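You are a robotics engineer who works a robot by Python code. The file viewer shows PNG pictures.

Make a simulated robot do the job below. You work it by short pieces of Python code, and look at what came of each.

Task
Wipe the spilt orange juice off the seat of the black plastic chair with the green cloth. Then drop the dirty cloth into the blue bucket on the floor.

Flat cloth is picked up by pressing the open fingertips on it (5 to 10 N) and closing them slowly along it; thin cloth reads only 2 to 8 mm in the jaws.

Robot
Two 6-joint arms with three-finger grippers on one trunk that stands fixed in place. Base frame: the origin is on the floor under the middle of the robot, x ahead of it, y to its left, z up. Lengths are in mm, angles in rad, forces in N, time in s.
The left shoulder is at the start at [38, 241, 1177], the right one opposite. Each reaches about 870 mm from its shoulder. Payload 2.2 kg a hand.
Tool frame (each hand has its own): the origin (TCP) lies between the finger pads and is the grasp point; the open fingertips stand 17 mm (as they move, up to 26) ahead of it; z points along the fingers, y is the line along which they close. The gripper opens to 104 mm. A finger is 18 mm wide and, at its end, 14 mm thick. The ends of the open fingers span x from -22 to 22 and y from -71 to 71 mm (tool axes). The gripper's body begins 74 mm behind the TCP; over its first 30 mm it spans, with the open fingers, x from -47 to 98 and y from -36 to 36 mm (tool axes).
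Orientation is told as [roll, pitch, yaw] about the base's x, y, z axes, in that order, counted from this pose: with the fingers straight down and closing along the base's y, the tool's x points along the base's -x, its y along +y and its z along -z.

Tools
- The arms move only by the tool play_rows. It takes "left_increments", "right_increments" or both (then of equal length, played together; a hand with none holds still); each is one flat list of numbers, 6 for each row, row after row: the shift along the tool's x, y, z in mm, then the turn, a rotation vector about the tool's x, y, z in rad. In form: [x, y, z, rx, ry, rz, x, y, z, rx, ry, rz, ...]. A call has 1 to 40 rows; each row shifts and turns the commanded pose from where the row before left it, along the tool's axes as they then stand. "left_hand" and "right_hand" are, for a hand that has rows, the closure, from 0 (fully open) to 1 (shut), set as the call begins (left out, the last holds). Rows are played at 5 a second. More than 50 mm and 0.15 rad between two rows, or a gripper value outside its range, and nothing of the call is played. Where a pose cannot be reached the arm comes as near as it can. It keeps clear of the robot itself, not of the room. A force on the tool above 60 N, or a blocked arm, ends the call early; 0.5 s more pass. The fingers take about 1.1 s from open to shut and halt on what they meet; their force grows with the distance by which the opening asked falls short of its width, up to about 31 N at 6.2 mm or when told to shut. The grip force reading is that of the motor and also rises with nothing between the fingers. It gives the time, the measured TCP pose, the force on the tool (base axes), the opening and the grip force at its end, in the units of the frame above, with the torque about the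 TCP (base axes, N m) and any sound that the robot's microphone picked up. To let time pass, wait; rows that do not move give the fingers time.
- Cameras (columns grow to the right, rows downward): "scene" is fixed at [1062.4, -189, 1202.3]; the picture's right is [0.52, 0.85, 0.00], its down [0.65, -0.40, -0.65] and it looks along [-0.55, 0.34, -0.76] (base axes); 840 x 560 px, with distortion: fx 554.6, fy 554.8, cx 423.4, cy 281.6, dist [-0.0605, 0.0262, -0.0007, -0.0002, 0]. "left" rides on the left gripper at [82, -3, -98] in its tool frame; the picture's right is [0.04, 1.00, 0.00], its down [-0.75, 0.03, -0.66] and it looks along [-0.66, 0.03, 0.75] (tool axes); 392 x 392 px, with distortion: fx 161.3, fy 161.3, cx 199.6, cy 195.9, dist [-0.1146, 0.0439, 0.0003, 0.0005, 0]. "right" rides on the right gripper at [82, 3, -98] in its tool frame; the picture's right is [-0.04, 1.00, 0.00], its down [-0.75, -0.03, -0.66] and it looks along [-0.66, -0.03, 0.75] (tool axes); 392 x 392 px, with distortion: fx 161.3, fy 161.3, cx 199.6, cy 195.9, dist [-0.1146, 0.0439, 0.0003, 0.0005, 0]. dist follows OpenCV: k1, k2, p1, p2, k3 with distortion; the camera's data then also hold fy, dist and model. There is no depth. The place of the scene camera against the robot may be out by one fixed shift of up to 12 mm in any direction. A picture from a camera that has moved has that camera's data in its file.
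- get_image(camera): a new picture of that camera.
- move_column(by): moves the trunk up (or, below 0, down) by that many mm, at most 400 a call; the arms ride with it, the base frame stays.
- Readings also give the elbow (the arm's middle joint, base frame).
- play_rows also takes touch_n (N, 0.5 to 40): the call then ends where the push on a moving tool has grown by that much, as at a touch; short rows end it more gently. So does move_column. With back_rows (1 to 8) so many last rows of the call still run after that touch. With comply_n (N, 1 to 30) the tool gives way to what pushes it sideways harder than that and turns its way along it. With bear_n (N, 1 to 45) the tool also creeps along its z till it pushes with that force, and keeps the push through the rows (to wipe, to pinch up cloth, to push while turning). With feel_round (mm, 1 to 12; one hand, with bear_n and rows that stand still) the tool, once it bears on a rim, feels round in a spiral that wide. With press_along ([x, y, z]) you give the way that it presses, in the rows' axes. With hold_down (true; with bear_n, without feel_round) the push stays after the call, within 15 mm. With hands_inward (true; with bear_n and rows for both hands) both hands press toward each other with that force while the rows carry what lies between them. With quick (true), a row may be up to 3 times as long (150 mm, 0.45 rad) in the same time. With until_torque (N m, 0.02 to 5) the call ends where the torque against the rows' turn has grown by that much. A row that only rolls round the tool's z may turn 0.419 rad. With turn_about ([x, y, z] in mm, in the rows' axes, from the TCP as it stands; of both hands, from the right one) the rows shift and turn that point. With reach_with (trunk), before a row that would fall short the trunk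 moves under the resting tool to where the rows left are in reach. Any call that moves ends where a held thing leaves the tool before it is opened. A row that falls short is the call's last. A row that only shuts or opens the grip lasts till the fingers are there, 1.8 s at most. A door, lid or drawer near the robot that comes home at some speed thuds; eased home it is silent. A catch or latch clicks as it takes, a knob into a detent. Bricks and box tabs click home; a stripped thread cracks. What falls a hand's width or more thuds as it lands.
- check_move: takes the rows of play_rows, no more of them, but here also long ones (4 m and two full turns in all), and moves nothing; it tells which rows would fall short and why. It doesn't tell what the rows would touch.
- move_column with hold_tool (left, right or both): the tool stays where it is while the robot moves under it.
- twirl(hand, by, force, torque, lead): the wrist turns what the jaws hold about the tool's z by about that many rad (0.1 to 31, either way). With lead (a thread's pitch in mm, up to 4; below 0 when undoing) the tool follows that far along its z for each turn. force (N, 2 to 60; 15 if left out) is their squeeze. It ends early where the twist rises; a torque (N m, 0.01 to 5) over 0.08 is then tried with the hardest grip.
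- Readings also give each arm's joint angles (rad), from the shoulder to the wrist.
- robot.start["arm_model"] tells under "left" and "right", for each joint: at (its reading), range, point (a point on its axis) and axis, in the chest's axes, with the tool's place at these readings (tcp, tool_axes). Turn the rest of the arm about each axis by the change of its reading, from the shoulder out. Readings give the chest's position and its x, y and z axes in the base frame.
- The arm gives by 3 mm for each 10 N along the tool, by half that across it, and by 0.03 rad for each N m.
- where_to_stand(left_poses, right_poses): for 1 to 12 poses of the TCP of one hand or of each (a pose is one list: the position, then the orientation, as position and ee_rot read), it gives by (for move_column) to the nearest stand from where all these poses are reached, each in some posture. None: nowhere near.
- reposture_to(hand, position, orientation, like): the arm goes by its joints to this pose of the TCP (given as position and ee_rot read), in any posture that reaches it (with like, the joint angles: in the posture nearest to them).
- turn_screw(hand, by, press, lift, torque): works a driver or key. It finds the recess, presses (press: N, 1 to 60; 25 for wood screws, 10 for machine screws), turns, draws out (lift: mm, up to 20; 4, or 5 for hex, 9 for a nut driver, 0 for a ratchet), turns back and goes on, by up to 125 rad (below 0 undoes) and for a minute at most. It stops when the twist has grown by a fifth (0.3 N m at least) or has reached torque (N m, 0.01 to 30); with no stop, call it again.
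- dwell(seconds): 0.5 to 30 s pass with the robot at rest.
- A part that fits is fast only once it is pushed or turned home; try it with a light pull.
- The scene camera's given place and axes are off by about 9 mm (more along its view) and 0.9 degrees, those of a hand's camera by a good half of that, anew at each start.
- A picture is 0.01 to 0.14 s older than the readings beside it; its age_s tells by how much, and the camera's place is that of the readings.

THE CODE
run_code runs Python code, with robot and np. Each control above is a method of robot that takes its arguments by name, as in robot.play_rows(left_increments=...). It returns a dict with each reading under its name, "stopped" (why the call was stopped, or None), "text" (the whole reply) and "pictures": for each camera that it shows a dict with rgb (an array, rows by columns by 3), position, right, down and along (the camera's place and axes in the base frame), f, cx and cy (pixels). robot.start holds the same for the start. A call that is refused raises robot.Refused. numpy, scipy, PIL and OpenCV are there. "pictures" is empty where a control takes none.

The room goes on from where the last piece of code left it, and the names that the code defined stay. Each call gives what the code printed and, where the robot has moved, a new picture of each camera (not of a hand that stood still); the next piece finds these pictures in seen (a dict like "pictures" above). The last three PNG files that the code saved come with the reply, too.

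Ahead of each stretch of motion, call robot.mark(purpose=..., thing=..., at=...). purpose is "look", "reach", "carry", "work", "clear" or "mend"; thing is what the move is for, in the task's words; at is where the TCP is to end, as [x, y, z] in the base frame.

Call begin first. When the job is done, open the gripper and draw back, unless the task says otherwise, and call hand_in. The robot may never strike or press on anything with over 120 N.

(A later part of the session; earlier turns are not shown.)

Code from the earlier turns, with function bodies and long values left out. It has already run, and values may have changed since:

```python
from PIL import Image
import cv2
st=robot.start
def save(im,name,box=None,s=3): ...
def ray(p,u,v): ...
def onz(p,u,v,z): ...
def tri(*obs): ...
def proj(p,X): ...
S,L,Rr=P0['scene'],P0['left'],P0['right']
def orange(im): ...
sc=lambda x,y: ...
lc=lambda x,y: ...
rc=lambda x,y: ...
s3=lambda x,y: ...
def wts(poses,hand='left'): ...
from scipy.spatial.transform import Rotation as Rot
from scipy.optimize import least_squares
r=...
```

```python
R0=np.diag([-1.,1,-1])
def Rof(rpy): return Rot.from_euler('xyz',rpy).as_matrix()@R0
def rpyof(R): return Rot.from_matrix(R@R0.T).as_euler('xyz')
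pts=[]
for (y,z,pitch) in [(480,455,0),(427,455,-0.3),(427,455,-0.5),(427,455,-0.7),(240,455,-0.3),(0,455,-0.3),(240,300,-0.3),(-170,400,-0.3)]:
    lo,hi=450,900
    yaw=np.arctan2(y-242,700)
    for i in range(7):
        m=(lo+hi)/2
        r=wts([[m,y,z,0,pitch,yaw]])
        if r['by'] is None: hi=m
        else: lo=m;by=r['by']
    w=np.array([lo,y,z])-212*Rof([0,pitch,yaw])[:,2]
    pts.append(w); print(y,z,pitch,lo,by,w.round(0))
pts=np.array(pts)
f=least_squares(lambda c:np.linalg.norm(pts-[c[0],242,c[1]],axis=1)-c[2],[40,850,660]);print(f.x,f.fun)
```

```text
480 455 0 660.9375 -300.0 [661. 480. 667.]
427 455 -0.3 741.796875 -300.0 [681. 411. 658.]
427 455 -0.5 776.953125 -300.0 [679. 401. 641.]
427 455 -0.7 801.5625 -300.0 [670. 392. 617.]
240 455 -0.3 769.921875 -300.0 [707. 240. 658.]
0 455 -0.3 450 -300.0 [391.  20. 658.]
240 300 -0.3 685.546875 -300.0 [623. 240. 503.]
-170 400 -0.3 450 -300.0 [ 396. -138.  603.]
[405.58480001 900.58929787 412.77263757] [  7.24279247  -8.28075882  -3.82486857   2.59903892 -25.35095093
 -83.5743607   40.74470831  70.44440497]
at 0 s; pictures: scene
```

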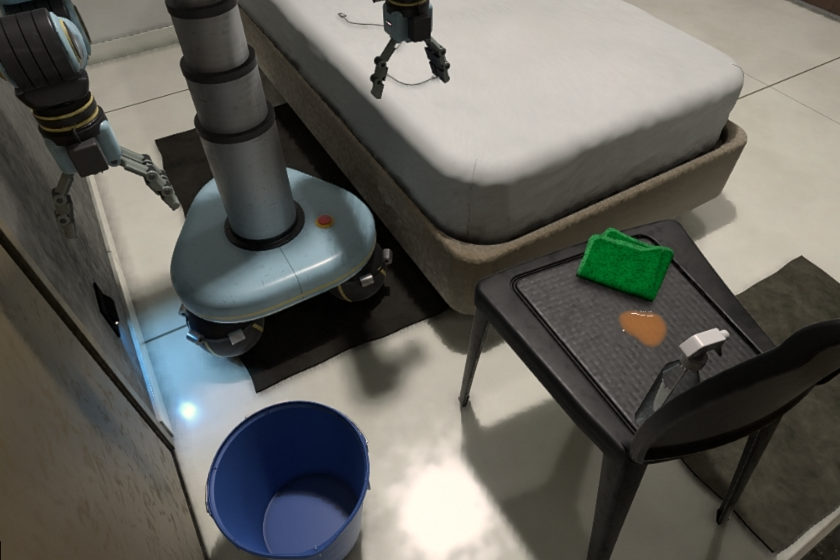

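```python
def adj(p,d):
    q=dict(p); Rm=Rot.from_rotvec(d[3:]).as_matrix()
    q['position']=np.array(p['position'])+d[:3]
    for k in('right','down','along'): q[k]=Rm@np.array(p[k])
    return q
c=lambda x0,y0,s:(lambda x,y:(x0+x/s-.5,y0+y/s-.5))
l6=c(60,50,6);r6=c(190,30,6);f3=c(0,0,3)
feats=[
 (dict(S=c(180,360,5)(383,165),L=l6(196,186),R=r6(128,123)),(None,None,2),3),
 (dict(S=c(420,330,8)(350,560),L=l6(797,562),R=r6(636,538)),(None,None,3),5),
 (dict(L=l6(1152,688),R=r6(960,658)),(None,None,2),3),
 (dict(S=c(460,190,3)(1025,197),L=f3(1114,520)),(None,None,2),3),
 (dict(S=(643.7,326.8),L=(233.8,242.3),R=(375.6,214.8)),(None,None,None),1),
 (dict(L=l6(75,597),R=r6(92,535)),(None,None,None),1),
 (dict(L=l6(215,605),R=r6(238,545)),(None,None,None),1),
 (dict(S=c(180,360,5)(680,982),R=c(160,100,9)(465,803)),(None,None,None),1),
 (dict(S=s3(160,275)[1:],L=lc(285,318)[1:],R=rc(590,258)[1:]),(None,None,None),1),
 (dict(S=s3(802,432)[1:],R=rc(585,970)[1:]),(None,None,None),1),
 (dict(S=f3(1131,290)),(283.3,260.5-60,688),4),
 (dict(S=f3(212,708)),(401.9,-241.4-60,707),4),
 (dict(S=f3(528,620)),(401.9+13,-241.4+60,707),4),
 (dict(S=f3(1340,242)),(283.3+13,260.5+60,688),4),
]
cams=dict(S=S,L=L,R=Rr)
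X0=[]
for o,k,s in feats:
    X0.append(tri(*[(cams[n],*uv) for n,uv in o.items()])[0] if len(o)>1 else np.array(k,float))
def res(v):
    d={n:v[6*i:6*i+6] for i,n in enumerate('SLR')};X=v[18:].reshape(-1,3);r=[]
    C={n:adj(cams[n],d[n]) for n in 'SLR'}
    r+=list(d['S'][:3]/8)+list(d['S'][3:]/0.01)
    for n in 'LR': r+=list(d[n][:3]/3.5)+list(d[n][3:]/0.007)
    for (o,k,s),x in zip(feats,X):
        for n,uv in o.items(): r+=list((proj(C[n],x)[0]-uv)/(1.2 if n=='S' else 0.7))
        for j in range(3):
            if k[j] is not None: r.append((x[j]-k[j])/s)
    return np.array(r)
f=least_squares(res,np.r_[np.zeros(18),np.ravel(X0)],loss='soft_l1',x_scale=np.r_[np.tile([5,5,5,.01,.01,.01],3),np.ones(3*len(X0))*5])
print(f.x[:18].reshape(3,6).round(4));print(f.x[18:].reshape(-1,3).round(0));print(np.abs(f.fun).max(),f.cost)
dS=f.x[:6];S2=adj(S,dS);L2=adj(L,f.x[6:12]);R2=adj(Rr,f.x[12:18])
# bucket rim
rs=[c(180,360,5)(*q) for q in [(600,205),(400,258),(250,380),(165,540),(150,720),(230,880),(400,975),(820,850),(915,700),(940,520),(880,335),(750,240)]]
rr=[c(160,100,9)(*q) for q in [(500,207),(330,255),(205,380),(162,520),(215,670),(720,680),(810,500),(770,340),(650,235)]]
def rb(v):
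    return [np.linalg.norm(onz(S2,*q,v[2])[:2]-v[:2])-v[3] for q in rs]+[np.linalg.norm(onz(R2,*q,v[2])[:2]-v[:2])-v[3] for q in rr]
g=least_squares(rb,[600,-200,260,130]);print('bucket',g.x.round(0),np.round(g.fun,0))
zs=f.x[18:].reshape(-1,3)[4,2]
print('cloth',[onz(S2,*sc(*q)[1:],zs+14).round(0).tolist() for q in [(120,450),(655,630),(795,285),(350,125),(225,180)]])
print('spill',[onz(S2,*sc(*q)[1:],zs).round(0)[:2].tolist() for q in [(412,760),(470,708),(600,712),(700,735),(745,830),(715,920),(650,960),(580,935),(520,880),(440,830)]])
print('seat',[onz(S2,*s3(*q)[1:],zs).round(0)[:2].tolist() for q in [(55,285),(645,92),(945,470),(510,780)]])
print('mattress seam',tri((S2,*f3(1428,480)),(L2,*f3(808,393))))
print('wall',[onz(R2,*f3(*q),0).round(0) for q in [(478,170),(478,220),(542,630)]])
```

```text
[[-4.20220e+00  1.45971e+01 -5.20900e+00 -9.00000e-04  7.00000e-03
   8.70000e-03]
 [ 1.24500e+00 -4.13000e-02  7.64900e-01  9.20000e-03 -7.70000e-03
  -1.70000e-03]
 [-5.59300e-01  2.07000e-01  1.09100e+00  5.80000e-03  2.00000e-04
  -4.00000e-04]]
[[ 273. -188.    2.]
 [ 547.  237.    0.]
 [ 657.  578.    2.]
 [ 679. 1373.    2.]
 [ 779.  424.  437.]
 [ 473. -224.  240.]
 [ 483. -138.  231.]
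 [ 769. -205.  256.]
 [ 584.  293.  438.]
 [ 919.  335.  652.]
 [ 283.  194.  686.]
 [ 401. -309.  710.]
 [ 414. -177.  708.]
 [ 299.  323.  686.]]
1.8439162327183851 8.782955736015683
bucket [ 621. -191.  256.  139.] [ 2.  0. -1. -3. -2. -2. -2.  2.  1. -1.  2.  1. -1. -1.  0.  4.  4. -4.
 -1. -1.  0.]
cloth [[636.0, 395.0, 451.0], [751.0, 470.0, 451.0], [686.0, 591.0, 451.0], [578.0, 530.0, 451.0], [576.0, 485.0, 451.0]]
spill [[743.0, 400.0], [739.0, 424.0], [756.0, 451.0], [775.0, 467.0], [801.0, 455.0], [816.0, 429.0], [816.0, 407.0], [802.0, 398.0], [783.0, 397.0], [762.0, 391.0]]
seat [[556.0, 236.0], [622.0, 671.0], [924.0, 584.0], [927.0, 247.0]]
mattress seam (array([304. , 400.3, 486. ]), [0.7, 0.7])
wall [array([ 282., -397.,    0.]), array([ 337., -407.,    0.]), array([1156., -411.,    0.])]
at 0 s; pictures: none, as the robot has not moved
```

```python
from scipy.spatial.transform import Slerp
last=dict(st)
def cur(h='left'): return np.array(last[h+'_position'],float),Rof(last[h+'_ee_rot'])
def rows_from(poses):
    out=[]
    for (p0,Ra),(p1,Rb) in zip(poses[:-1],poses[1:]):
        out+=list(Ra.T@(p1-p0))+list(Rot.from_matrix(Ra.T@Rb).as_rotvec())
    return [float(x) for x in out]
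def line(a,b,n,ease=True):
    sl=Slerp([0,1],Rot.from_matrix([a[1],b[1]]));t=np.linspace(0,1,n+1)
    if ease: t=0.35*t+0.65*(1-np.cos(np.pi*t))/2
    t=np.clip(t,0,1)
    return [(a[0]+(b[0]-a[0])*s,sl(s).as_matrix()) for s in t]
def pose(x,y,z,r,p,w): return np.array([x,y,z],float),Rof([r,p,w])
def show(r):
    last.update(r)
    for k in ('stopped','clock','left_position','left_ee_rot','left_ft_force','left_ft_torque','left_width','left_gripper_force','left_joint angles','left_elbow','right_position','chest position','trunk travel left (down, up)'):
        if k in r: print(k,r[k])
for pos in ([610,-150,420],[610,-175,420],[600,-190,420]):
    print(pos,[(roll,wts([pos+[roll,-0.1,0]])['by']) for roll in (-0.7,-0.9,-1.1,-1.3,-1.5)])
rows1=rows_from(line(cur(),pose(610,465,935,0,-0.35,0.5),14))
print(np.linalg.norm(np.reshape(rows1,(-1,6))[:,:3],axis=1).max())
print(robot.check_move(left_increments=rows1)['text'])
```

```text
[610, -150, 420] [(-0.7, None), (-0.9, None), (-1.1, None), (-1.3, None), (-1.5, None)]
[610, -175, 420] [(-0.7, None), (-0.9, None), (-1.1, None), (-1.3, None), (-1.5, None)]
[600, -190, 420] [(-0.7, None), (-0.9, None), (-1.1, None), (-1.3, None), (-1.5, None)]
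43.680340259032
every row is in reach
at 0 s; pictures: scene
```

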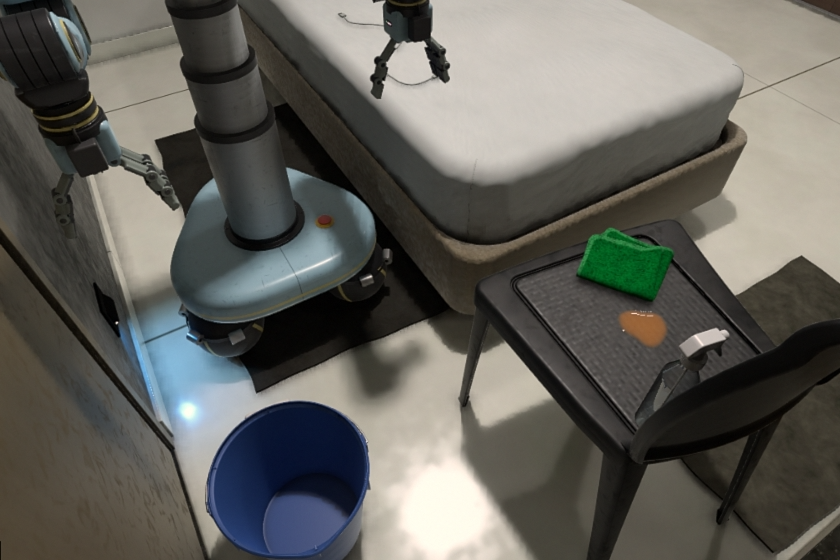

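```python
AM=st['arm_model']
def fk(q,h='left',chest=None,full=False):
    m=AM[h];R=np.eye(3);t=np.zeros(3);P=[]
    for i in range(7):
        a=np.array(m['axis'][i]);p=np.array(m['point'][i]);P.append(R@p+t)
        if np.linalg.norm(a)<.5: continue
        Ri=Rot.from_rotvec(a/np.linalg.norm(a)*(q[i]-m['at'][i])).as_matrix()
        t=t+R@(p-Ri@p);R=R@Ri
    cp,cR=chest if chest else (np.array(last['chest position']),np.array(last['chest axes']).T)
    pos=cp+cR@(R@np.array(m['tcp'])+t);Rt=cR@R@np.array(m['tool_axes']).T
    return (pos,Rt,[cp+cR@p for p in P]) if full else (pos,Rt)
print(fk(st['left_joint angles']))
idx=[0,1,3,4,5,6]
def ik(P,q0,h='left',chest=None,mar=0.02):
    rg=np.array(AM[h]['range'])[idx]
    def full(v): q=np.zeros(7);q[idx]=v;return q
    def r(v):
        p,R=fk(full(v),h,chest);return np.r_[p-P[0],200*Rot.from_matrix(R@P[1].T).as_rotvec()]
    f=least_squares(r,np.clip(np.array(q0)[idx],rg[:,0]+mar+1e-4,rg[:,1]-mar-1e-4),bounds=(rg[:,0]+mar,rg[:,1]-mar))
    return full(f.x).round(3),round(float(np.linalg.norm(f.fun)),1)
for z in (330,380,450,550,650):
  for x in (580,620,660):
    o=[]
    for roll in (-0.9,-1.2,-1.5):
        ym=None
        for y in (-100,-130,-160,-190):
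            b=wts([[x,y,z,roll,-0.5,0]])['by']
            if b is None: break
            ym=(y,b)
        o.append((roll,ym))
    print(z,x,o)
```

```text
(array([283.27095929, 259.50190085, 705.74147996]), array([[-1.00000255, -0.00111463, -0.00160288],
       [-0.00112351,  0.99999887,  0.00101432],
       [ 0.00160174,  0.00101575, -1.00000267]]))
330 580 [(-0.9, None), (-1.2, None), (-1.5, None)]
330 620 [(-0.9, None), (-1.2, None), (-1.5, None)]
330 660 [(-0.9, None), (-1.2, None), (-1.5, None)]
380 580 [(-0.9, None), (-1.2, (-100, -300.0)), (-1.5, None)]
380 620 [(-0.9, None), (-1.2, None), (-1.5, None)]
380 660 [(-0.9, None), (-1.2, None), (-1.5, None)]
450 580 [(-0.9, None), (-1.2, None), (-1.5, (-100, -300.0))]
450 620 [(-0.9, None), (-1.2, (-100, -300.0)), (-1.5, None)]
450 660 [(-0.9, None), (-1.2, None), (-1.5, None)]
550 580 [(-0.9, None), (-1.2, None), (-1.5, None)]
550 620 [(-0.9, None), (-1.2, None), (-1.5, (-100, -300.0))]
550 660 [(-0.9, None), (-1.2, (-100, -300.0)), (-1.5, None)]
650 580 [(-0.9, None), (-1.2, None), (-1.5, (-100, -200.0))]
650 620 [(-0.9, None), (-1.2, None), (-1.5, (-100, -300.0))]
650 660 [(-0.9, None), (-1.2, (-100, -200.0)), (-1.5, (-130, -300.0))]
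at 0 s; pictures: scene
```

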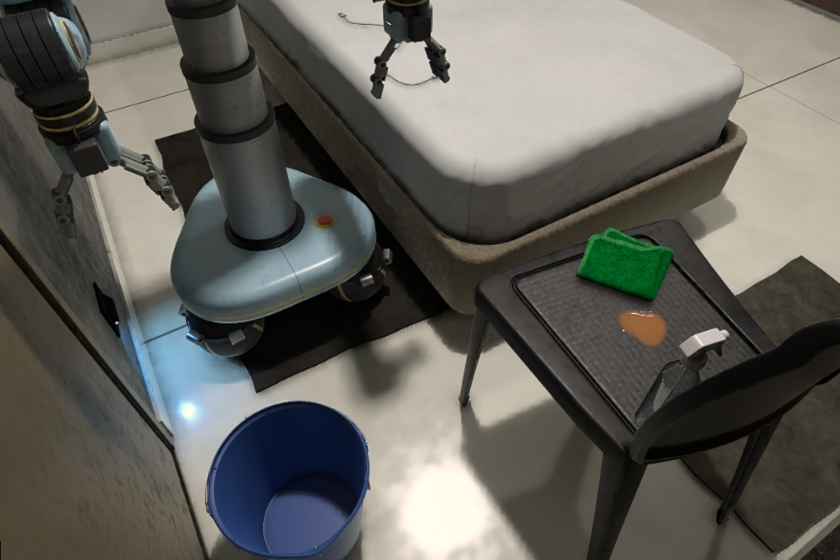

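```python
def orth(R): return Rot.from_matrix(R).as_matrix()
for j1 in (0.7,1.0,1.3):
  for j2 in (-0.2,-0.27,-0.33,-0.38):
    q=[j1,j2,0,0.3,0,0,0]
    w=fk(q,full=True)[2][5]
    Rt=Rof([-1.1,-0.3,0]);p=w+212*Rt[:,2]
    qq,e=ik((p,Rt),[j1,j2,0,0.3,1,-1,0])
    mid=pose(560,200,800,-0.3,-0.4,0)
    t=robot.check_move(left_increments=rows_from([cur(),mid,(p,Rt)]))['text']
    print(j1,j2,w.round(0),p.round(0),qq,e,'|',t, wts([list(p)+[-1.1,-0.3,0]])['by'])
```

```text
0.7 -0.2 [493. 112. 715.] [521. -77. 623.] [ 0.698 -0.2    0.     0.304  1.187 -1.016 -0.814] 0.0 | every row is in reach None
0.7 -0.27 [487.  68. 723.] [ 515. -121.  631.] [ 0.698 -0.27   0.     0.305  1.149 -0.955 -0.782] 0.0 | left hand would fall short: row 2 (row 2: the arm would meet the robot's body; short by 176.0 mm and 0.384 rad; no clear posture reaches the last pose from here; with reach_with the robot looks for a place from which the rows are in reach) None
0.7 -0.33 [480.  30. 733.] [ 508. -159.  641.] [ 0.697 -0.33   0.     0.305  1.112 -0.903 -0.751] 0.0 | left hand would fall short: row 2 (row 2: the arm would meet the robot's body; short by 237.0 mm and 0.489 rad; no clear posture reaches the last pose from here; with reach_with the robot looks for a place from which the rows are in reach) None
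0.7 -0.38 [473.  -1. 742.] [ 502. -190.  650.] [ 0.697 -0.38   0.     0.305  1.079 -0.861 -0.723] 0.0 | left hand would fall short: row 2 (row 2: the arm would meet the robot's body; short by 279.0 mm and 0.541 rad; no clear posture reaches the last pose from here; with reach_with the robot looks for a place from which the rows are in reach) None
1.0 -0.2 [610. 112. 869.] [638. -77. 778.] [ 0.998 -0.2    0.     0.305  1.093 -1.124 -0.5  ] 0.0 | every row is in reach -200.0
1.0 -0.27 [601.  68. 876.] [ 630. -121.  784.] [ 0.997 -0.27   0.     0.305  1.055 -1.065 -0.464] 0.0 | every row is in reach None
1.0 -0.33 [592.  30. 883.] [ 620. -159.  791.] [ 0.997 -0.33   0.     0.305  1.02  -1.016 -0.43 ] 0.0 | left hand would fall short: row 2 (row 2: the arm would meet the robot's body; short by 147.0 mm and 0.314 rad; another posture of the arm reaches the last pose; with reach_with the robot looks for a place from which the rows are in reach) None
1.0 -0.38 [583.  -1. 890.] [ 611. -190.  798.] [ 0.997 -0.38   0.     0.306  0.988 -0.976 -0.4  ] 0.0 | left hand would fall short: row 2 (row 2: the arm would meet the robot's body; short by 215.0 mm and 0.436 rad; no clear posture reaches the last pose from here; with reach_with the robot looks for a place from which the rows are in reach) None
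1.3 -0.2 [ 675.  112. 1052.] [704. -77. 960.] [ 1.298 -0.2    0.     0.305  1.042 -1.251 -0.213] 0.0 | every row is in reach -300.0
1.3 -0.27 [ 665.   68. 1056.] [ 694. -121.  964.] [ 1.297 -0.27   0.     0.305  1.008 -1.194 -0.176] 0.0 | every row is in reach -300.0
1.3 -0.33 [ 654.   30. 1059.] [ 683. -159.  968.] [ 1.297 -0.33   0.     0.305  0.977 -1.146 -0.142] 0.0 | every row is in reach None
1.3 -0.38 [ 6.440e+02 -1.000e+00  1.063e+03] [ 672. -190.  971.] [ 1.297 -0.38   0.     0.306  0.948 -1.107 -0.112] 0.0 | left hand would fall short: row 2 (row 2: the arm would meet the robot's body; short by 173.0 mm and 0.314 rad; no clear posture reaches the last pose from here; with reach_with the robot looks for a place from which the rows are in reach) None
at 0 s; pictures: scene
```

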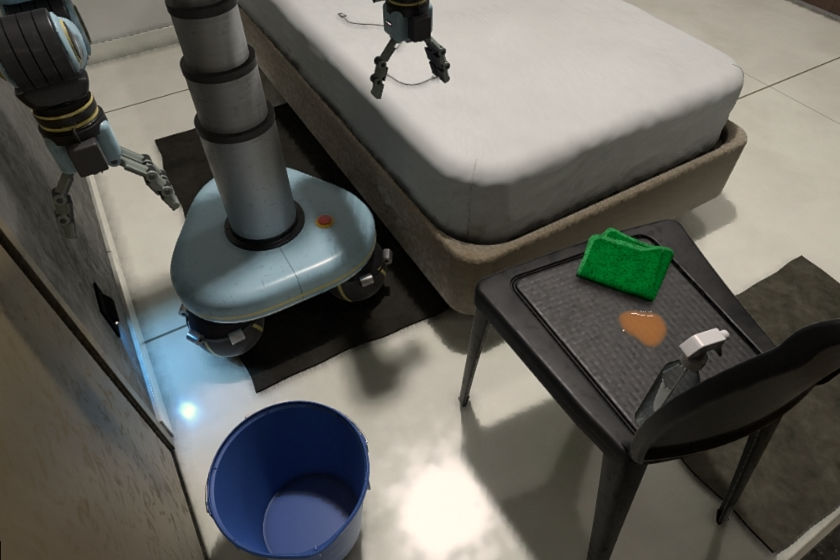

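```python
robot.mark(purpose="reach",thing="green cloth",at=[655,490,470])
r=robot.play_rows(left_increments=rows1,left_hand=0.28);show(r)
if not r['stopped']:
    r=robot.move_column(by=-370);show(r);print(r['text'])
```

```text
stopped None
clock 3.4
left_position [609.7, 463.8, 935.7]
left_ee_rot [0.006, -0.351, 0.504]
left_ft_force [0.9, -0.8, -0.1]
left_ft_torque [0.01, -0.02, 0.0]
left_width 74.8
left_gripper_force 0.1
left_joint angles [0.831, 0.456, 0.0, 1.41, 0.251, -1.862, 0.351]
left_elbow [275.6, 390.8, 973.8]
right_position [402.0, -241.3, 723.7]
chest position [18.0, -0.6, 1177.7]
trunk travel left (down, up) [-370.0, 372.0]
stopped None
clock 8.4
left_position [609.8, 464.3, 566.3]
left_ee_rot [0.006, -0.352, 0.501]
left_ft_force [0.4, 0.5, -0.4]
left_ft_torque [0.03, 0.0, 0.0]
left_width 74.8
left_gripper_force 0.0
left_joint angles [0.976, 0.707, 0.0, 1.843, 0.576, -1.974, 0.595]
left_elbow [288.7, 463.8, 583.6]
right_position [401.3, -241.8, 353.0]
chest position [123.0, 0.8, 808.1]
trunk travel left (down, up) [0.0, 742.0]
clock: 8.4
left_position: [609.8, 464.3, 566.3]
left_ee_rot: [0.006, -0.352, 0.501]
left_ft_force: [0.4, 0.5, -0.4]
left_ft_torque: [0.03, 0.0, 0.0]
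left_width: 74.8
left_gripper_force: 0.0
left_joint angles: [0.976, 0.707, 0.0, 1.843, 0.576, -1.974, 0.595]
left_elbow: [288.7, 463.8, 583.6]
right_position: [401.3, -241.8, 353.0]
right_ee_rot: [0.0, -0.005, 0.0]
right_ft_force: [0.7, -0.1, -1.0]
right_ft_torque: [-0.02, 0.03, -0.01]
right_width: 104.0
right_gripper_force: 0.0
right_joint angles: [0.291, 0.0, 0.0, 2.22, 0.0, -2.012, 0.0]
right_elbow: [102.6, -241.3, 456.3]
trunk travel left (down, up): [0.0, 742.0]
chest position: [123.0, 0.8, 808.1]
chest axes: [[0.881, -0.0001, -0.473], [0.0, 1.0, -0.0002], [0.473, 0.0002, 0.881]]
at 8 s; pictures: scene, right, left
```

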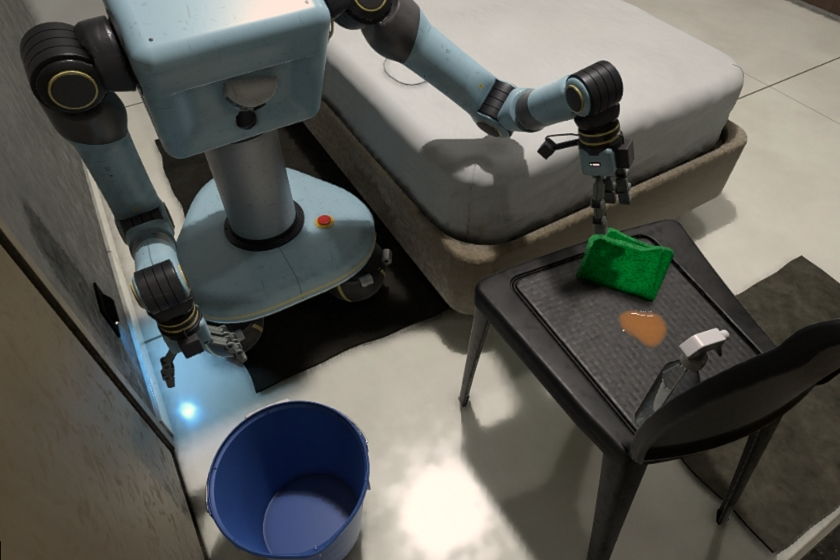

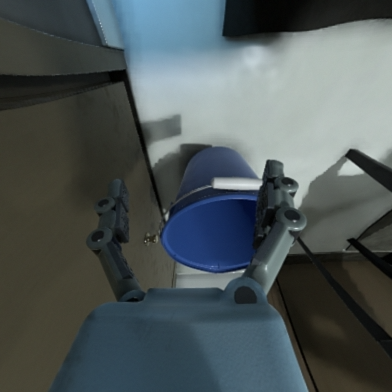

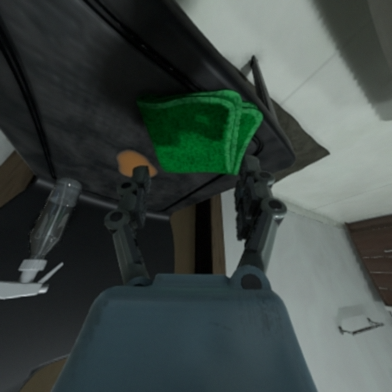

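```python
P1=dict(seen);S1=adj(P1['scene'],dS);L1=P1['left']
save(L1['rgb'],'a.png',(100,70,290,210),7)
save(S1['rgb'],'b.png',(360,20,700,360),4)
q=last['left_joint angles'];print(fk(q,full=True))
for P in [(635,478,515,0,-0.3,0.5),(660,492,470,0,-0.35,0.5),(660,492,470,0,-0.2,0.5),(660,492,470,0,-0.1,0.5),(660,492,470,0,0,0.5),(810,440,465,0,-0.2,0.4),(810,440,465,0,-0.3,0.4),(810,440,465,0,-0.4,0.4),(780,480,465,0,-0.2,0.4),(790,430,465,0,-0.2,0.4)]:
    qq,e=ik(pose(*P),q);print(P,qq,e,fk(qq,full=True)[2][3].round(0))
```

```text
(array([610.05995789, 464.68419618, 566.21752227]), array([[-0.82290597, -0.48226593,  0.30034906],
       [-0.45138154,  0.8759963 ,  0.17004471],
       [-0.34512207,  0.00438114, -0.93854453]]), [array([140.4503 , 170.99807, 798.92406]), array([140.4503 , 241.99807, 798.90986]), array([176.85083362, 308.80652721, 729.55807163]), array([288.65482   , 464.8831774 , 582.00640595]), array([383.05795243, 466.16289022, 629.85432309]), array([546.29776275, 428.59164292, 765.29588955]), array([562.79933672, 437.94652814, 713.63294351])])
(635, 478, 515, 0, -0.3, 0.5) [ 0.986  0.635  0.     1.653  0.499 -1.87   0.489] 0.0 [298. 446. 570.]
(660, 492, 470, 0, -0.35, 0.5) [ 0.969  0.586  0.     1.521  0.415 -1.69   0.426] 0.0 [299. 432. 559.]
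(660, 492, 470, 0, -0.2, 0.5) [ 1.077  0.559  0.     1.38   0.428 -1.805  0.364] 0.0 [326. 424. 573.]
(660, 492, 470, 0, -0.1, 0.5) [ 1.151  0.54   0.     1.269  0.421 -1.87   0.322] 0.0 [345. 418. 585.]
(660, 492, 470, 0, 0, 0.5) [ 1.23   0.521  0.     1.143  0.403 -1.923  0.278] 0.0 [363. 413. 599.]
(810, 440, 465, 0, -0.2, 0.4) [ 1.773  0.276  0.     0.184  0.052 -1.263  0.132] 3.9 [466. 336. 734.]
(810, 440, 465, 0, -0.3, 0.4) [ 1.559  0.282  0.     0.588  0.086 -1.374  0.167] 0.0 [444. 337. 666.]
(810, 440, 465, 0, -0.4, 0.4) [ 1.435  0.287  0.     0.801  0.092 -1.368  0.198] 0.0 [425. 339. 630.]
(780, 480, 465, 0, -0.2, 0.4) [ 1.582  0.359  0.     0.536  0.145 -1.453  0.093] 0.0 [439. 363. 677.]
(790, 430, 465, 0, -0.2, 0.4) [ 1.548  0.281  0.     0.625  0.104 -1.5    0.17 ] 0.0 [442. 337. 663.]
at 8 s; pictures: a.png, b.png
```

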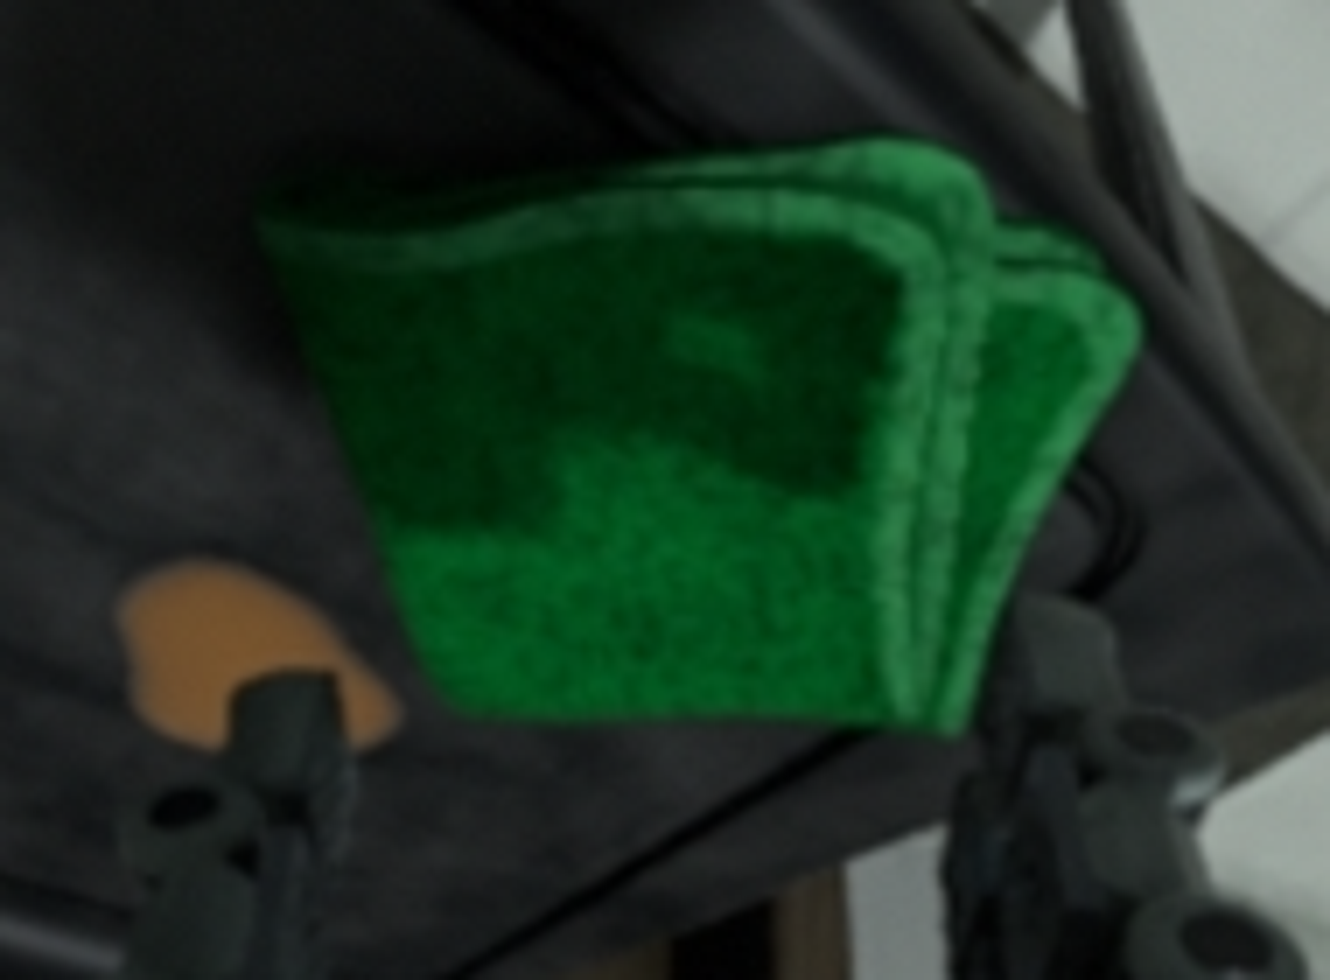

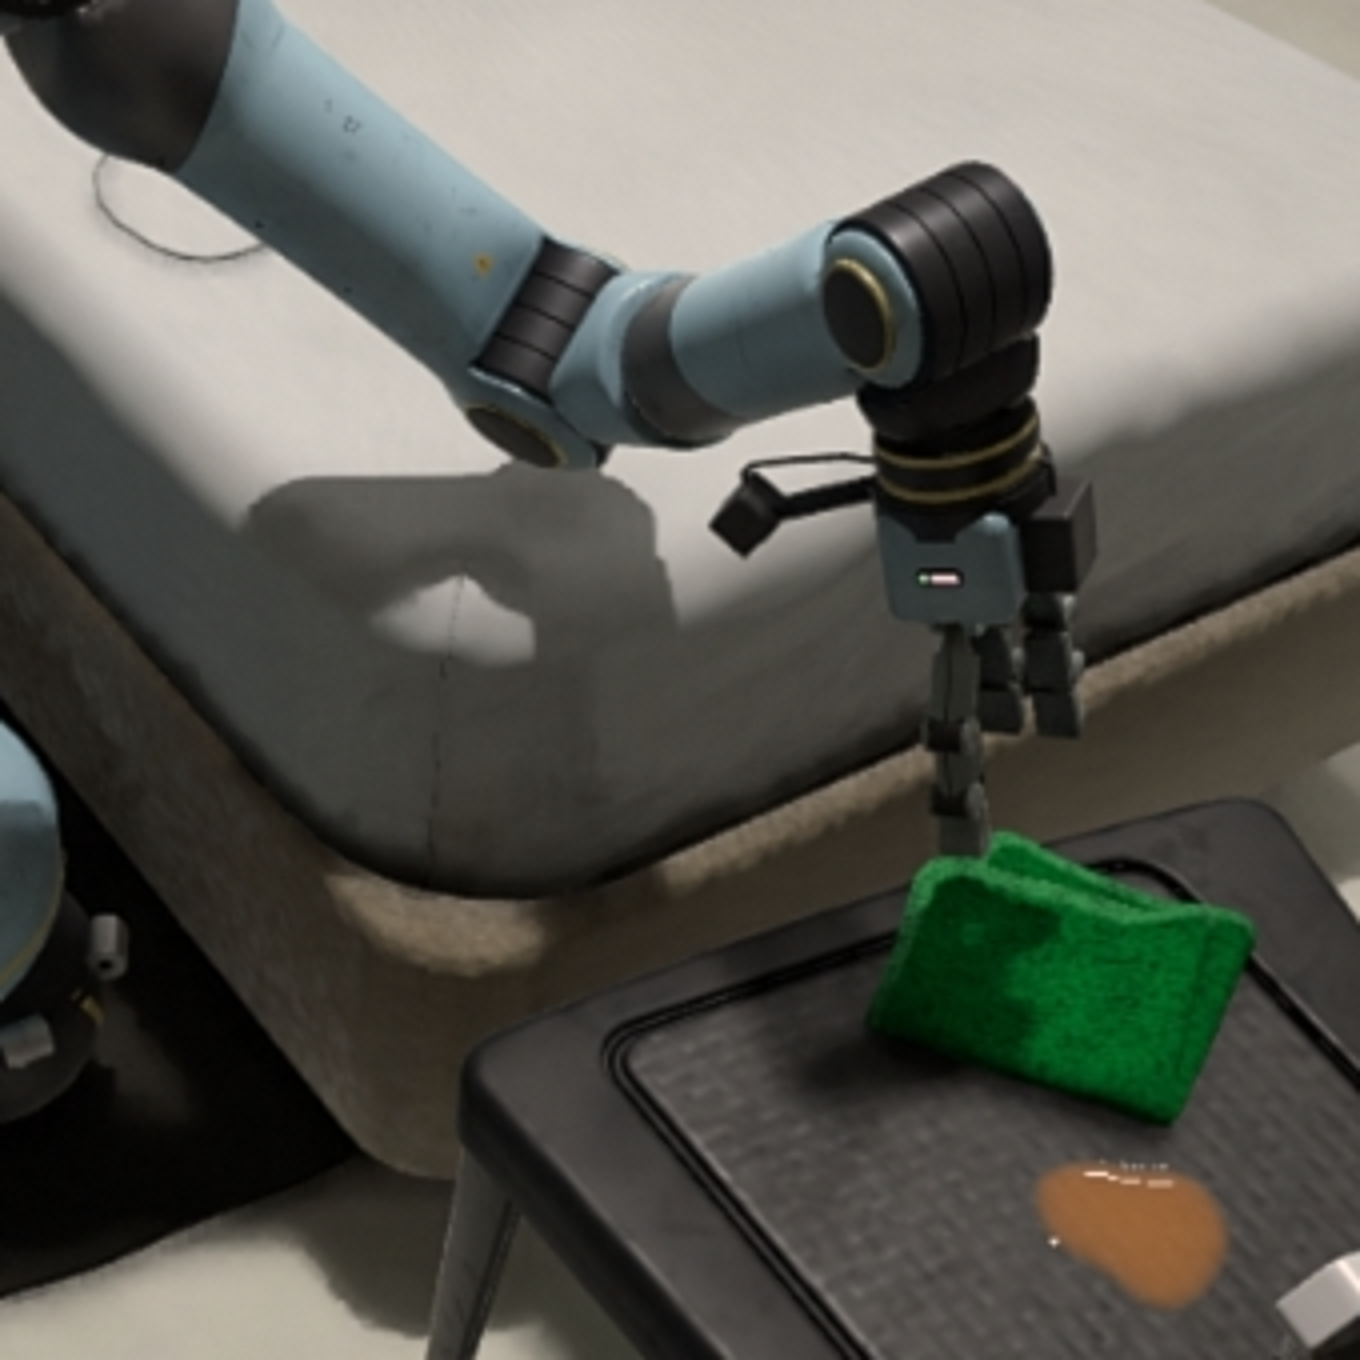

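```python
l7=c(100,70,7);s7=c(560,210,7)
# carry left cam correction in the tool frame
dL=f.x[6:12] if len(f.x)>18 else np.zeros(6)
Rt0=Rof(st['left_ee_rot']);dLt=np.r_[Rt0.T@dL[:3],Rt0.T@dL[3:]]
def adjL(p):
    Rt=Rof(last['left_ee_rot']);return adj(p,np.r_[Rt@dLt[:3],Rt@dLt[3:]])
L1a=adjL(L1)
for n,a,b in [('A',(262,222),(122,448)),('B',(455,710),(655,625)),('C',(958,733),(790,285)),('Dtop',(930,235),(222,182)),('Dbot',(1132,300),(345,127)),('spilltip',(400,715),(705,738))]:
    print(n,tri((L1a,*l7(*a)),(S1,*s7(*b))),tri((L1,*l7(*a)),(S1,*s7(*b))))
p,R=cur()
print('thumb tip px',proj(S1,p+R@[0,-44,22]), c(360,20,4)(962,850))
print('finger tips px',proj(S1,[p+R@[13,44,22],p+R@[-13,44,22]]), c(360,20,4)(1002,727), c(360,20,4)(1058,732))
```

```text
A (array([637. , 399.1, 451.6]), [3.4, 3.4]) (array([636.3, 397.7, 451.2]), [1.8, 1.8])
B (array([748.7, 474.9, 449.9]), [2.0, 2.0]) (array([748.2, 473.6, 448.5]), [0.1, 0.1])
C (array([685.2, 589.7, 453.9]), [2.1, 2.1]) (array([684.7, 589.1, 451.4]), [0.2, 0.2])
Dtop (array([580.2, 486.6, 458.1]), [6.8, 6.8]) (array([579.5, 485.4, 456.9]), [5.1, 5.1])
Dbot (array([576.1, 532.7, 450. ]), [2.3, 2.3]) (array([575.4, 531.6, 448.4]), [0.4, 0.4])
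spilltip (array([775.9, 468. , 437.7]), [0.8, 0.8]) (array([775.4, 466.5, 436.4]), [1.2, 1.2])
thumb tip px [[604.14525235 229.65859192]] (600.0, 232.0)
finger tips px [[612.51484107 199.21434632]
 [627.10468459 200.01377046]] (610.0, 201.25) (624.0, 202.5)
at 8 s; pictures: none, as the robot has not moved
```

```python
Rg=Rof([0,-0.15,0.58]);pg=np.array([664,484,448.])-22*Rg[:,2]
robot.mark(purpose="reach",thing="green cloth",at=[float(x) for x in pg])
pre=(pg-20*Rg[:,2],Rg)
def bez(a,ctrl,b,n):
    P=line(a,b,n);t=np.linspace(0,1,n+1);t=0.35*t+0.65*(1-np.cos(np.pi*t))/2
    return [((1-s)**2*a[0]+2*s*(1-s)*np.array(ctrl)+s*s*b[0],Pk[1]) for s,Pk in zip(t,P)]
path=bez(cur(),pg-65*Rg[:,2],pre,7)
for P in path:
    qq,e=ik(P,last['left_joint angles']);print(P[0].round(0),qq,e,fk(qq,full=True)[2][3].round(0))
rows=rows_from(path);t=robot.check_move(left_increments=rows)['text'];print(t)
if 'every row' in t:
    r=robot.play_rows(left_increments=rows);show(r)
    if not r['stopped']:
        r=robot.play_rows(left_increments=[0,0,3,0,0,0]*12,touch_n=5);show(r)
```

```text
[610. 464. 566.] [ 0.976  0.706  0.     1.844  0.574 -1.976  0.594] 0.0 [289. 465. 582.]
[617. 466. 561.] [ 0.996  0.681  0.     1.8    0.549 -1.976  0.57 ] 0.0 [296. 458. 580.]
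[627. 469. 551.] [ 1.027  0.646  0.     1.727  0.513 -1.972  0.536] 0.0 [306. 449. 579.]
[639. 473. 538.] [ 1.061  0.609  0.     1.637  0.475 -1.961  0.501] 0.0 [318. 438. 578.]
[648. 476. 523.] [ 1.091  0.578  0.     1.545  0.443 -1.945  0.474] 0.0 [327. 429. 579.]
[654. 478. 509.] [ 1.112  0.556  0.     1.466  0.422 -1.928  0.456] 0.0 [334. 423. 579.]
[658. 480. 497.] [ 1.125  0.542  0.     1.41   0.41  -1.914  0.446] 0.0 [339. 419. 580.]
[659. 481. 490.] [ 1.131  0.535  0.     1.378  0.405 -1.906  0.442] 0.0 [341. 417. 580.]
every row is in reach
stopped None
clock 10.2
left_position [659.7, 479.9, 488.7]
left_ee_rot [-0.001, -0.143, 0.575]
left_ft_force [0.2, -0.1, -0.3]
left_ft_torque [-0.02, 0.01, 0.02]
left_width 74.8
left_gripper_force 0.1
left_joint angles [1.131, 0.534, 0.0, 1.374, 0.41, -1.906, 0.438]
left_elbow [340.6, 415.3, 581.0]
right_position [401.3, -240.9, 351.8]
chest position [123.1, 0.8, 808.0]
trunk travel left (down, up) [0.0, 742.0]
stopped stopped in row 8 (left hand): the force on the tool changed by as much as was asked; the commanded pose now lies on the row's line, as far along as the tool got
clock 12.2
left_position [661.7, 479.4, 473.8]
left_ee_rot [0.0, -0.144, 0.578]
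left_ft_force [-0.3, -0.3, 3.4]
left_ft_torque [0.05, 0.08, 0.03]
left_width 75.3
left_gripper_force 0.5
left_joint angles [1.126, 0.524, 0.0, 1.342, 0.394, -1.871, 0.426]
left_elbow [343.1, 413.5, 574.6]
right_position [401.1, -240.9, 351.7]
chest position [122.9, 0.7, 808.0]
trunk travel left (down, up) [0.0, 742.0]
at 12 s; pictures: scene, left
```

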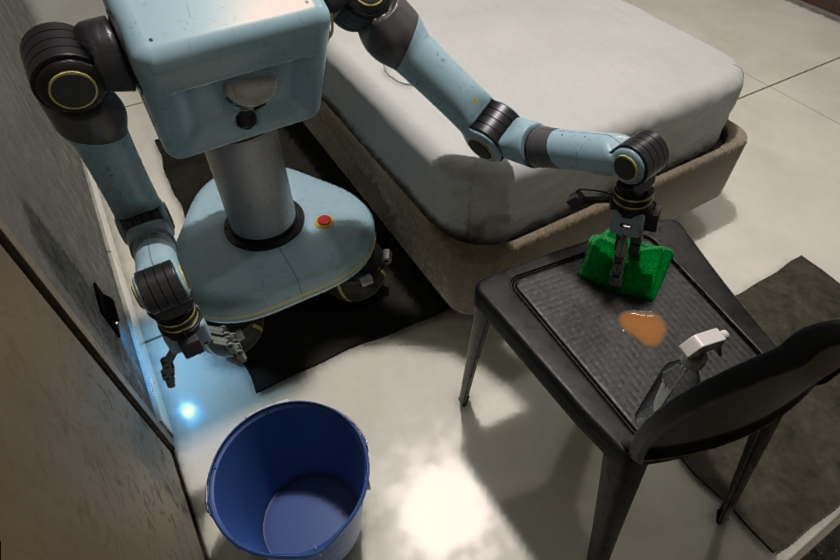

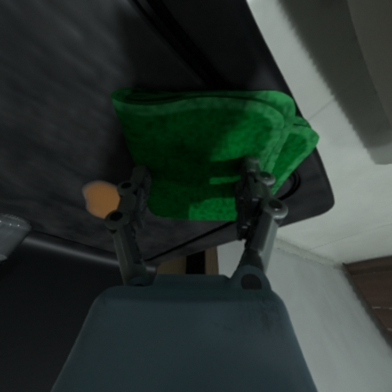

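```python
def bright(im,g=0.6): return (255*(im/255.)**g).astype(np.uint8)
save(bright(seen['left']['rgb']),'a.png',(70,70,340,260),5)
save(bright(seen['scene']['rgb'],.8),'b.png',(560,200,700,360),7)
```

```text
at 12 s; pictures: a.png, b.png
```

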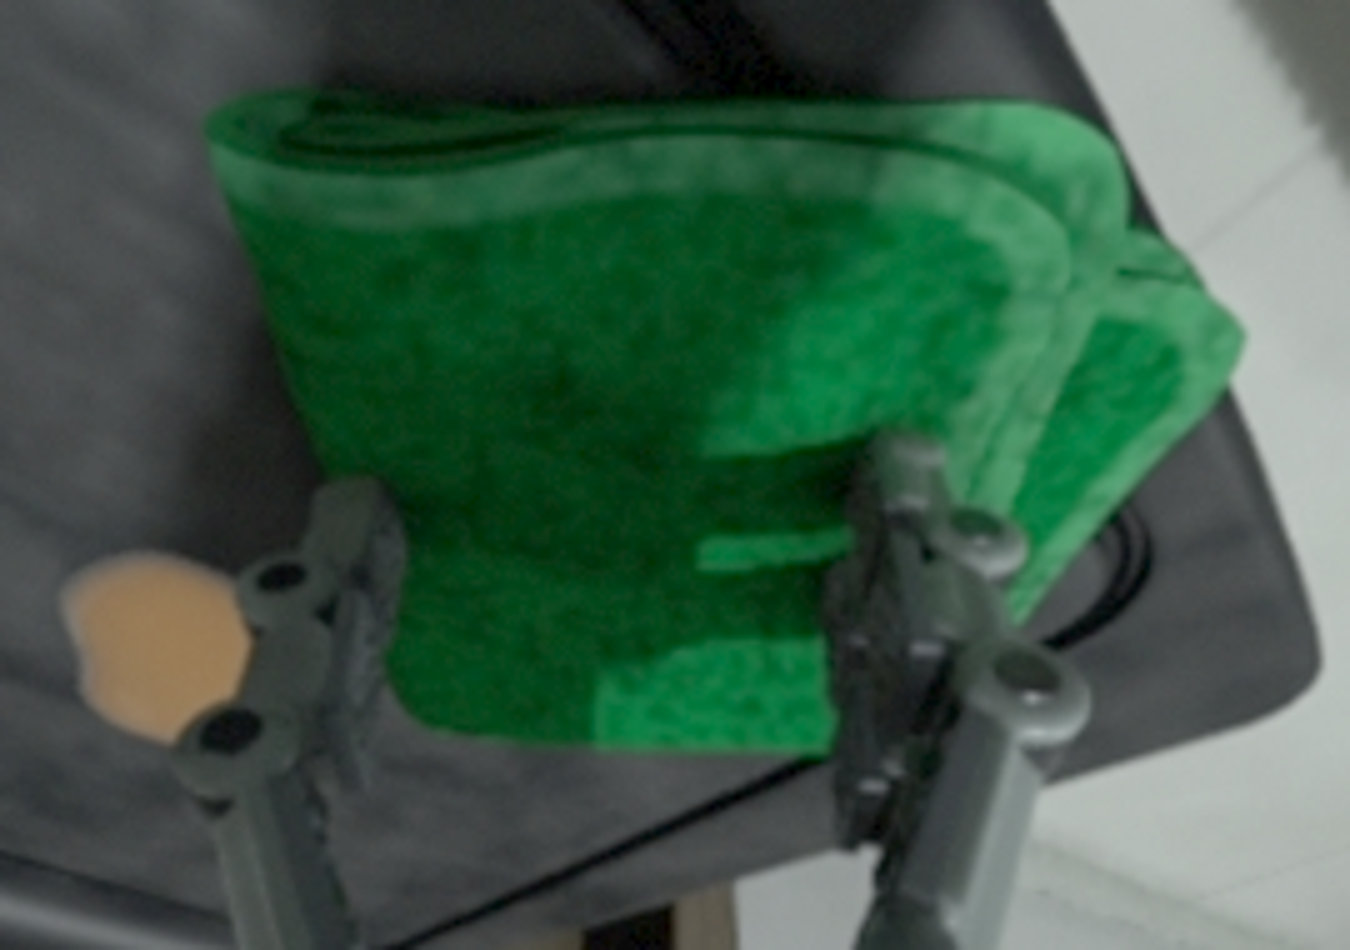

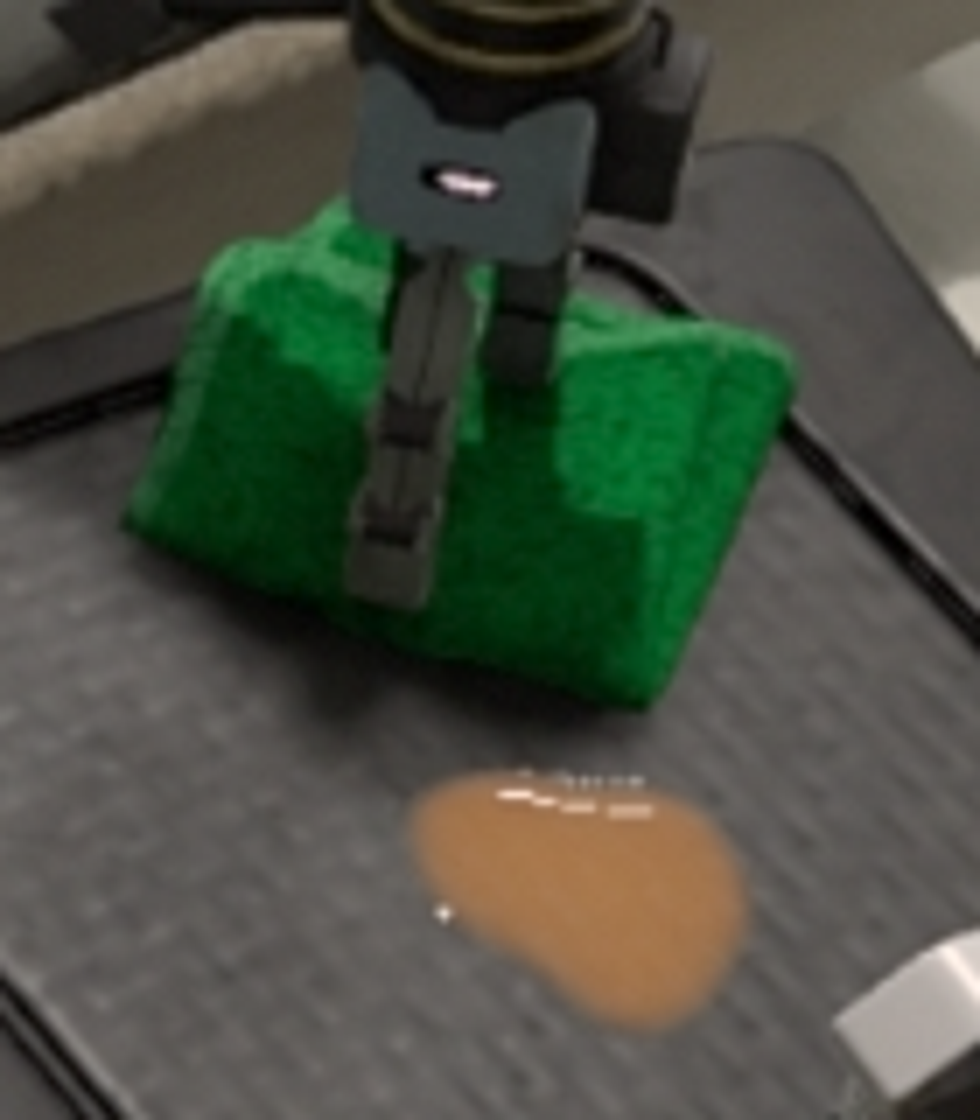

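```python
robot.mark(purpose="reach",thing="green cloth",at=[662,480,472])
def brief(r):
    last.update(r);print(r['clock'],r['stopped'],r['left_position'],r['left_ft_force'],r['left_ft_torque'],r['left_width'],r['left_gripper_force'])
r=robot.play_rows(left_increments=[0]*6*2,bear_n=7);brief(r)
for h in (0.42,0.56,0.70,0.85,1.0):
    r=robot.play_rows(left_increments=[0]*6*2,left_hand=h,bear_n=7);brief(r)
    if r['stopped']: break
```

```text
13.0 None [663.0, 480.4, 472.8] [-0.8, 0.3, 5.4] [0.09, 0.13, -0.03] 75.3 1.0
14.1 None [662.5, 481.3, 473.1] [0.9, 1.3, 7.5] [0.19, 0.13, -0.04] 59.1 1.5
15.0 None [662.0, 481.7, 475.9] [-1.2, 1.6, 7.4] [0.08, 0.21, -0.05] 44.0 2.3
16.0 None [662.1, 481.6, 476.1] [-0.5, 1.7, 6.7] [0.1, 0.14, -0.04] 29.5 3.7
17.4 None [662.7, 481.0, 476.6] [-1.7, -0.7, 6.9] [0.01, 0.11, -0.05] 19.7 19.5
18.4 None [662.3, 480.8, 476.7] [-1.8, -0.3, 7.0] [-0.01, 0.03, -0.02] 18.7 29.0
at 18 s; pictures: scene, left
```

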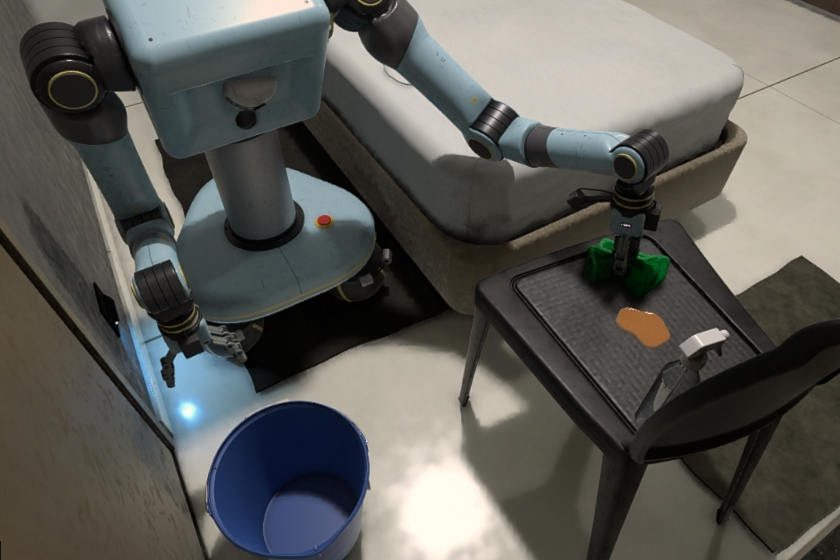

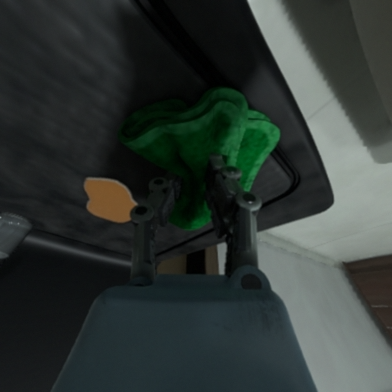

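```python
P2=dict(seen)
save(bright(seen['left']['rgb']),'a.png',(70,70,340,260),5)
save(bright(seen['scene']['rgb'],.8),'b.png',(560,200,700,360),7)
def top(p,z=437,name='c.png',x0=540,x1=960,y0=220,y1=680,s=2.5,g=.8):
    xs=np.arange(x0,x1,1/s);ys=np.arange(y1,y0,-1/s)
    X,Y=np.meshgrid(xs,ys);Q=np.stack([X,Y,np.full_like(X,z)],-1)-p['position']
    a=Q@p['along'];u=Q@p['right']/a;v=Q@p['down']/a;k=p['dist'];r2=u*u+v*v;d=1+k[0]*r2+k[1]*r2*r2
    uu=u*d+2*k[2]*u*v+k[3]*(r2+2*u*u);vv=v*d+k[2]*(r2+2*v*v)+2*k[3]*u*v
    im=cv2.remap(bright(p['rgb'],g),(uu*p['f']+p['cx']).astype(np.float32),(vv*p['fy']+p['cy']).astype(np.float32),cv2.INTER_CUBIC)
    for x in range(int(np.ceil(x0/50)*50),x1,50):
        for y in range(int(np.ceil(y0/50)*50),y1,50):
            cv2.drawMarker(im,(int((x-x0)*s),int((y1-y)*s)),(0,255,255),cv2.MARKER_CROSS,7,1)
            cv2.putText(im,str(y),(0,int((y1-y)*s)),0,.5,(255,255,0),1)
        cv2.putText(im,str(x),(int((x-x0)*s)-15,14),0,.5,(255,255,0),1)
    Image.fromarray(im).save(name)
top(adj(seen['scene'],dS))
```

```text
at 18 s; pictures: a.png, b.png, c.png
```

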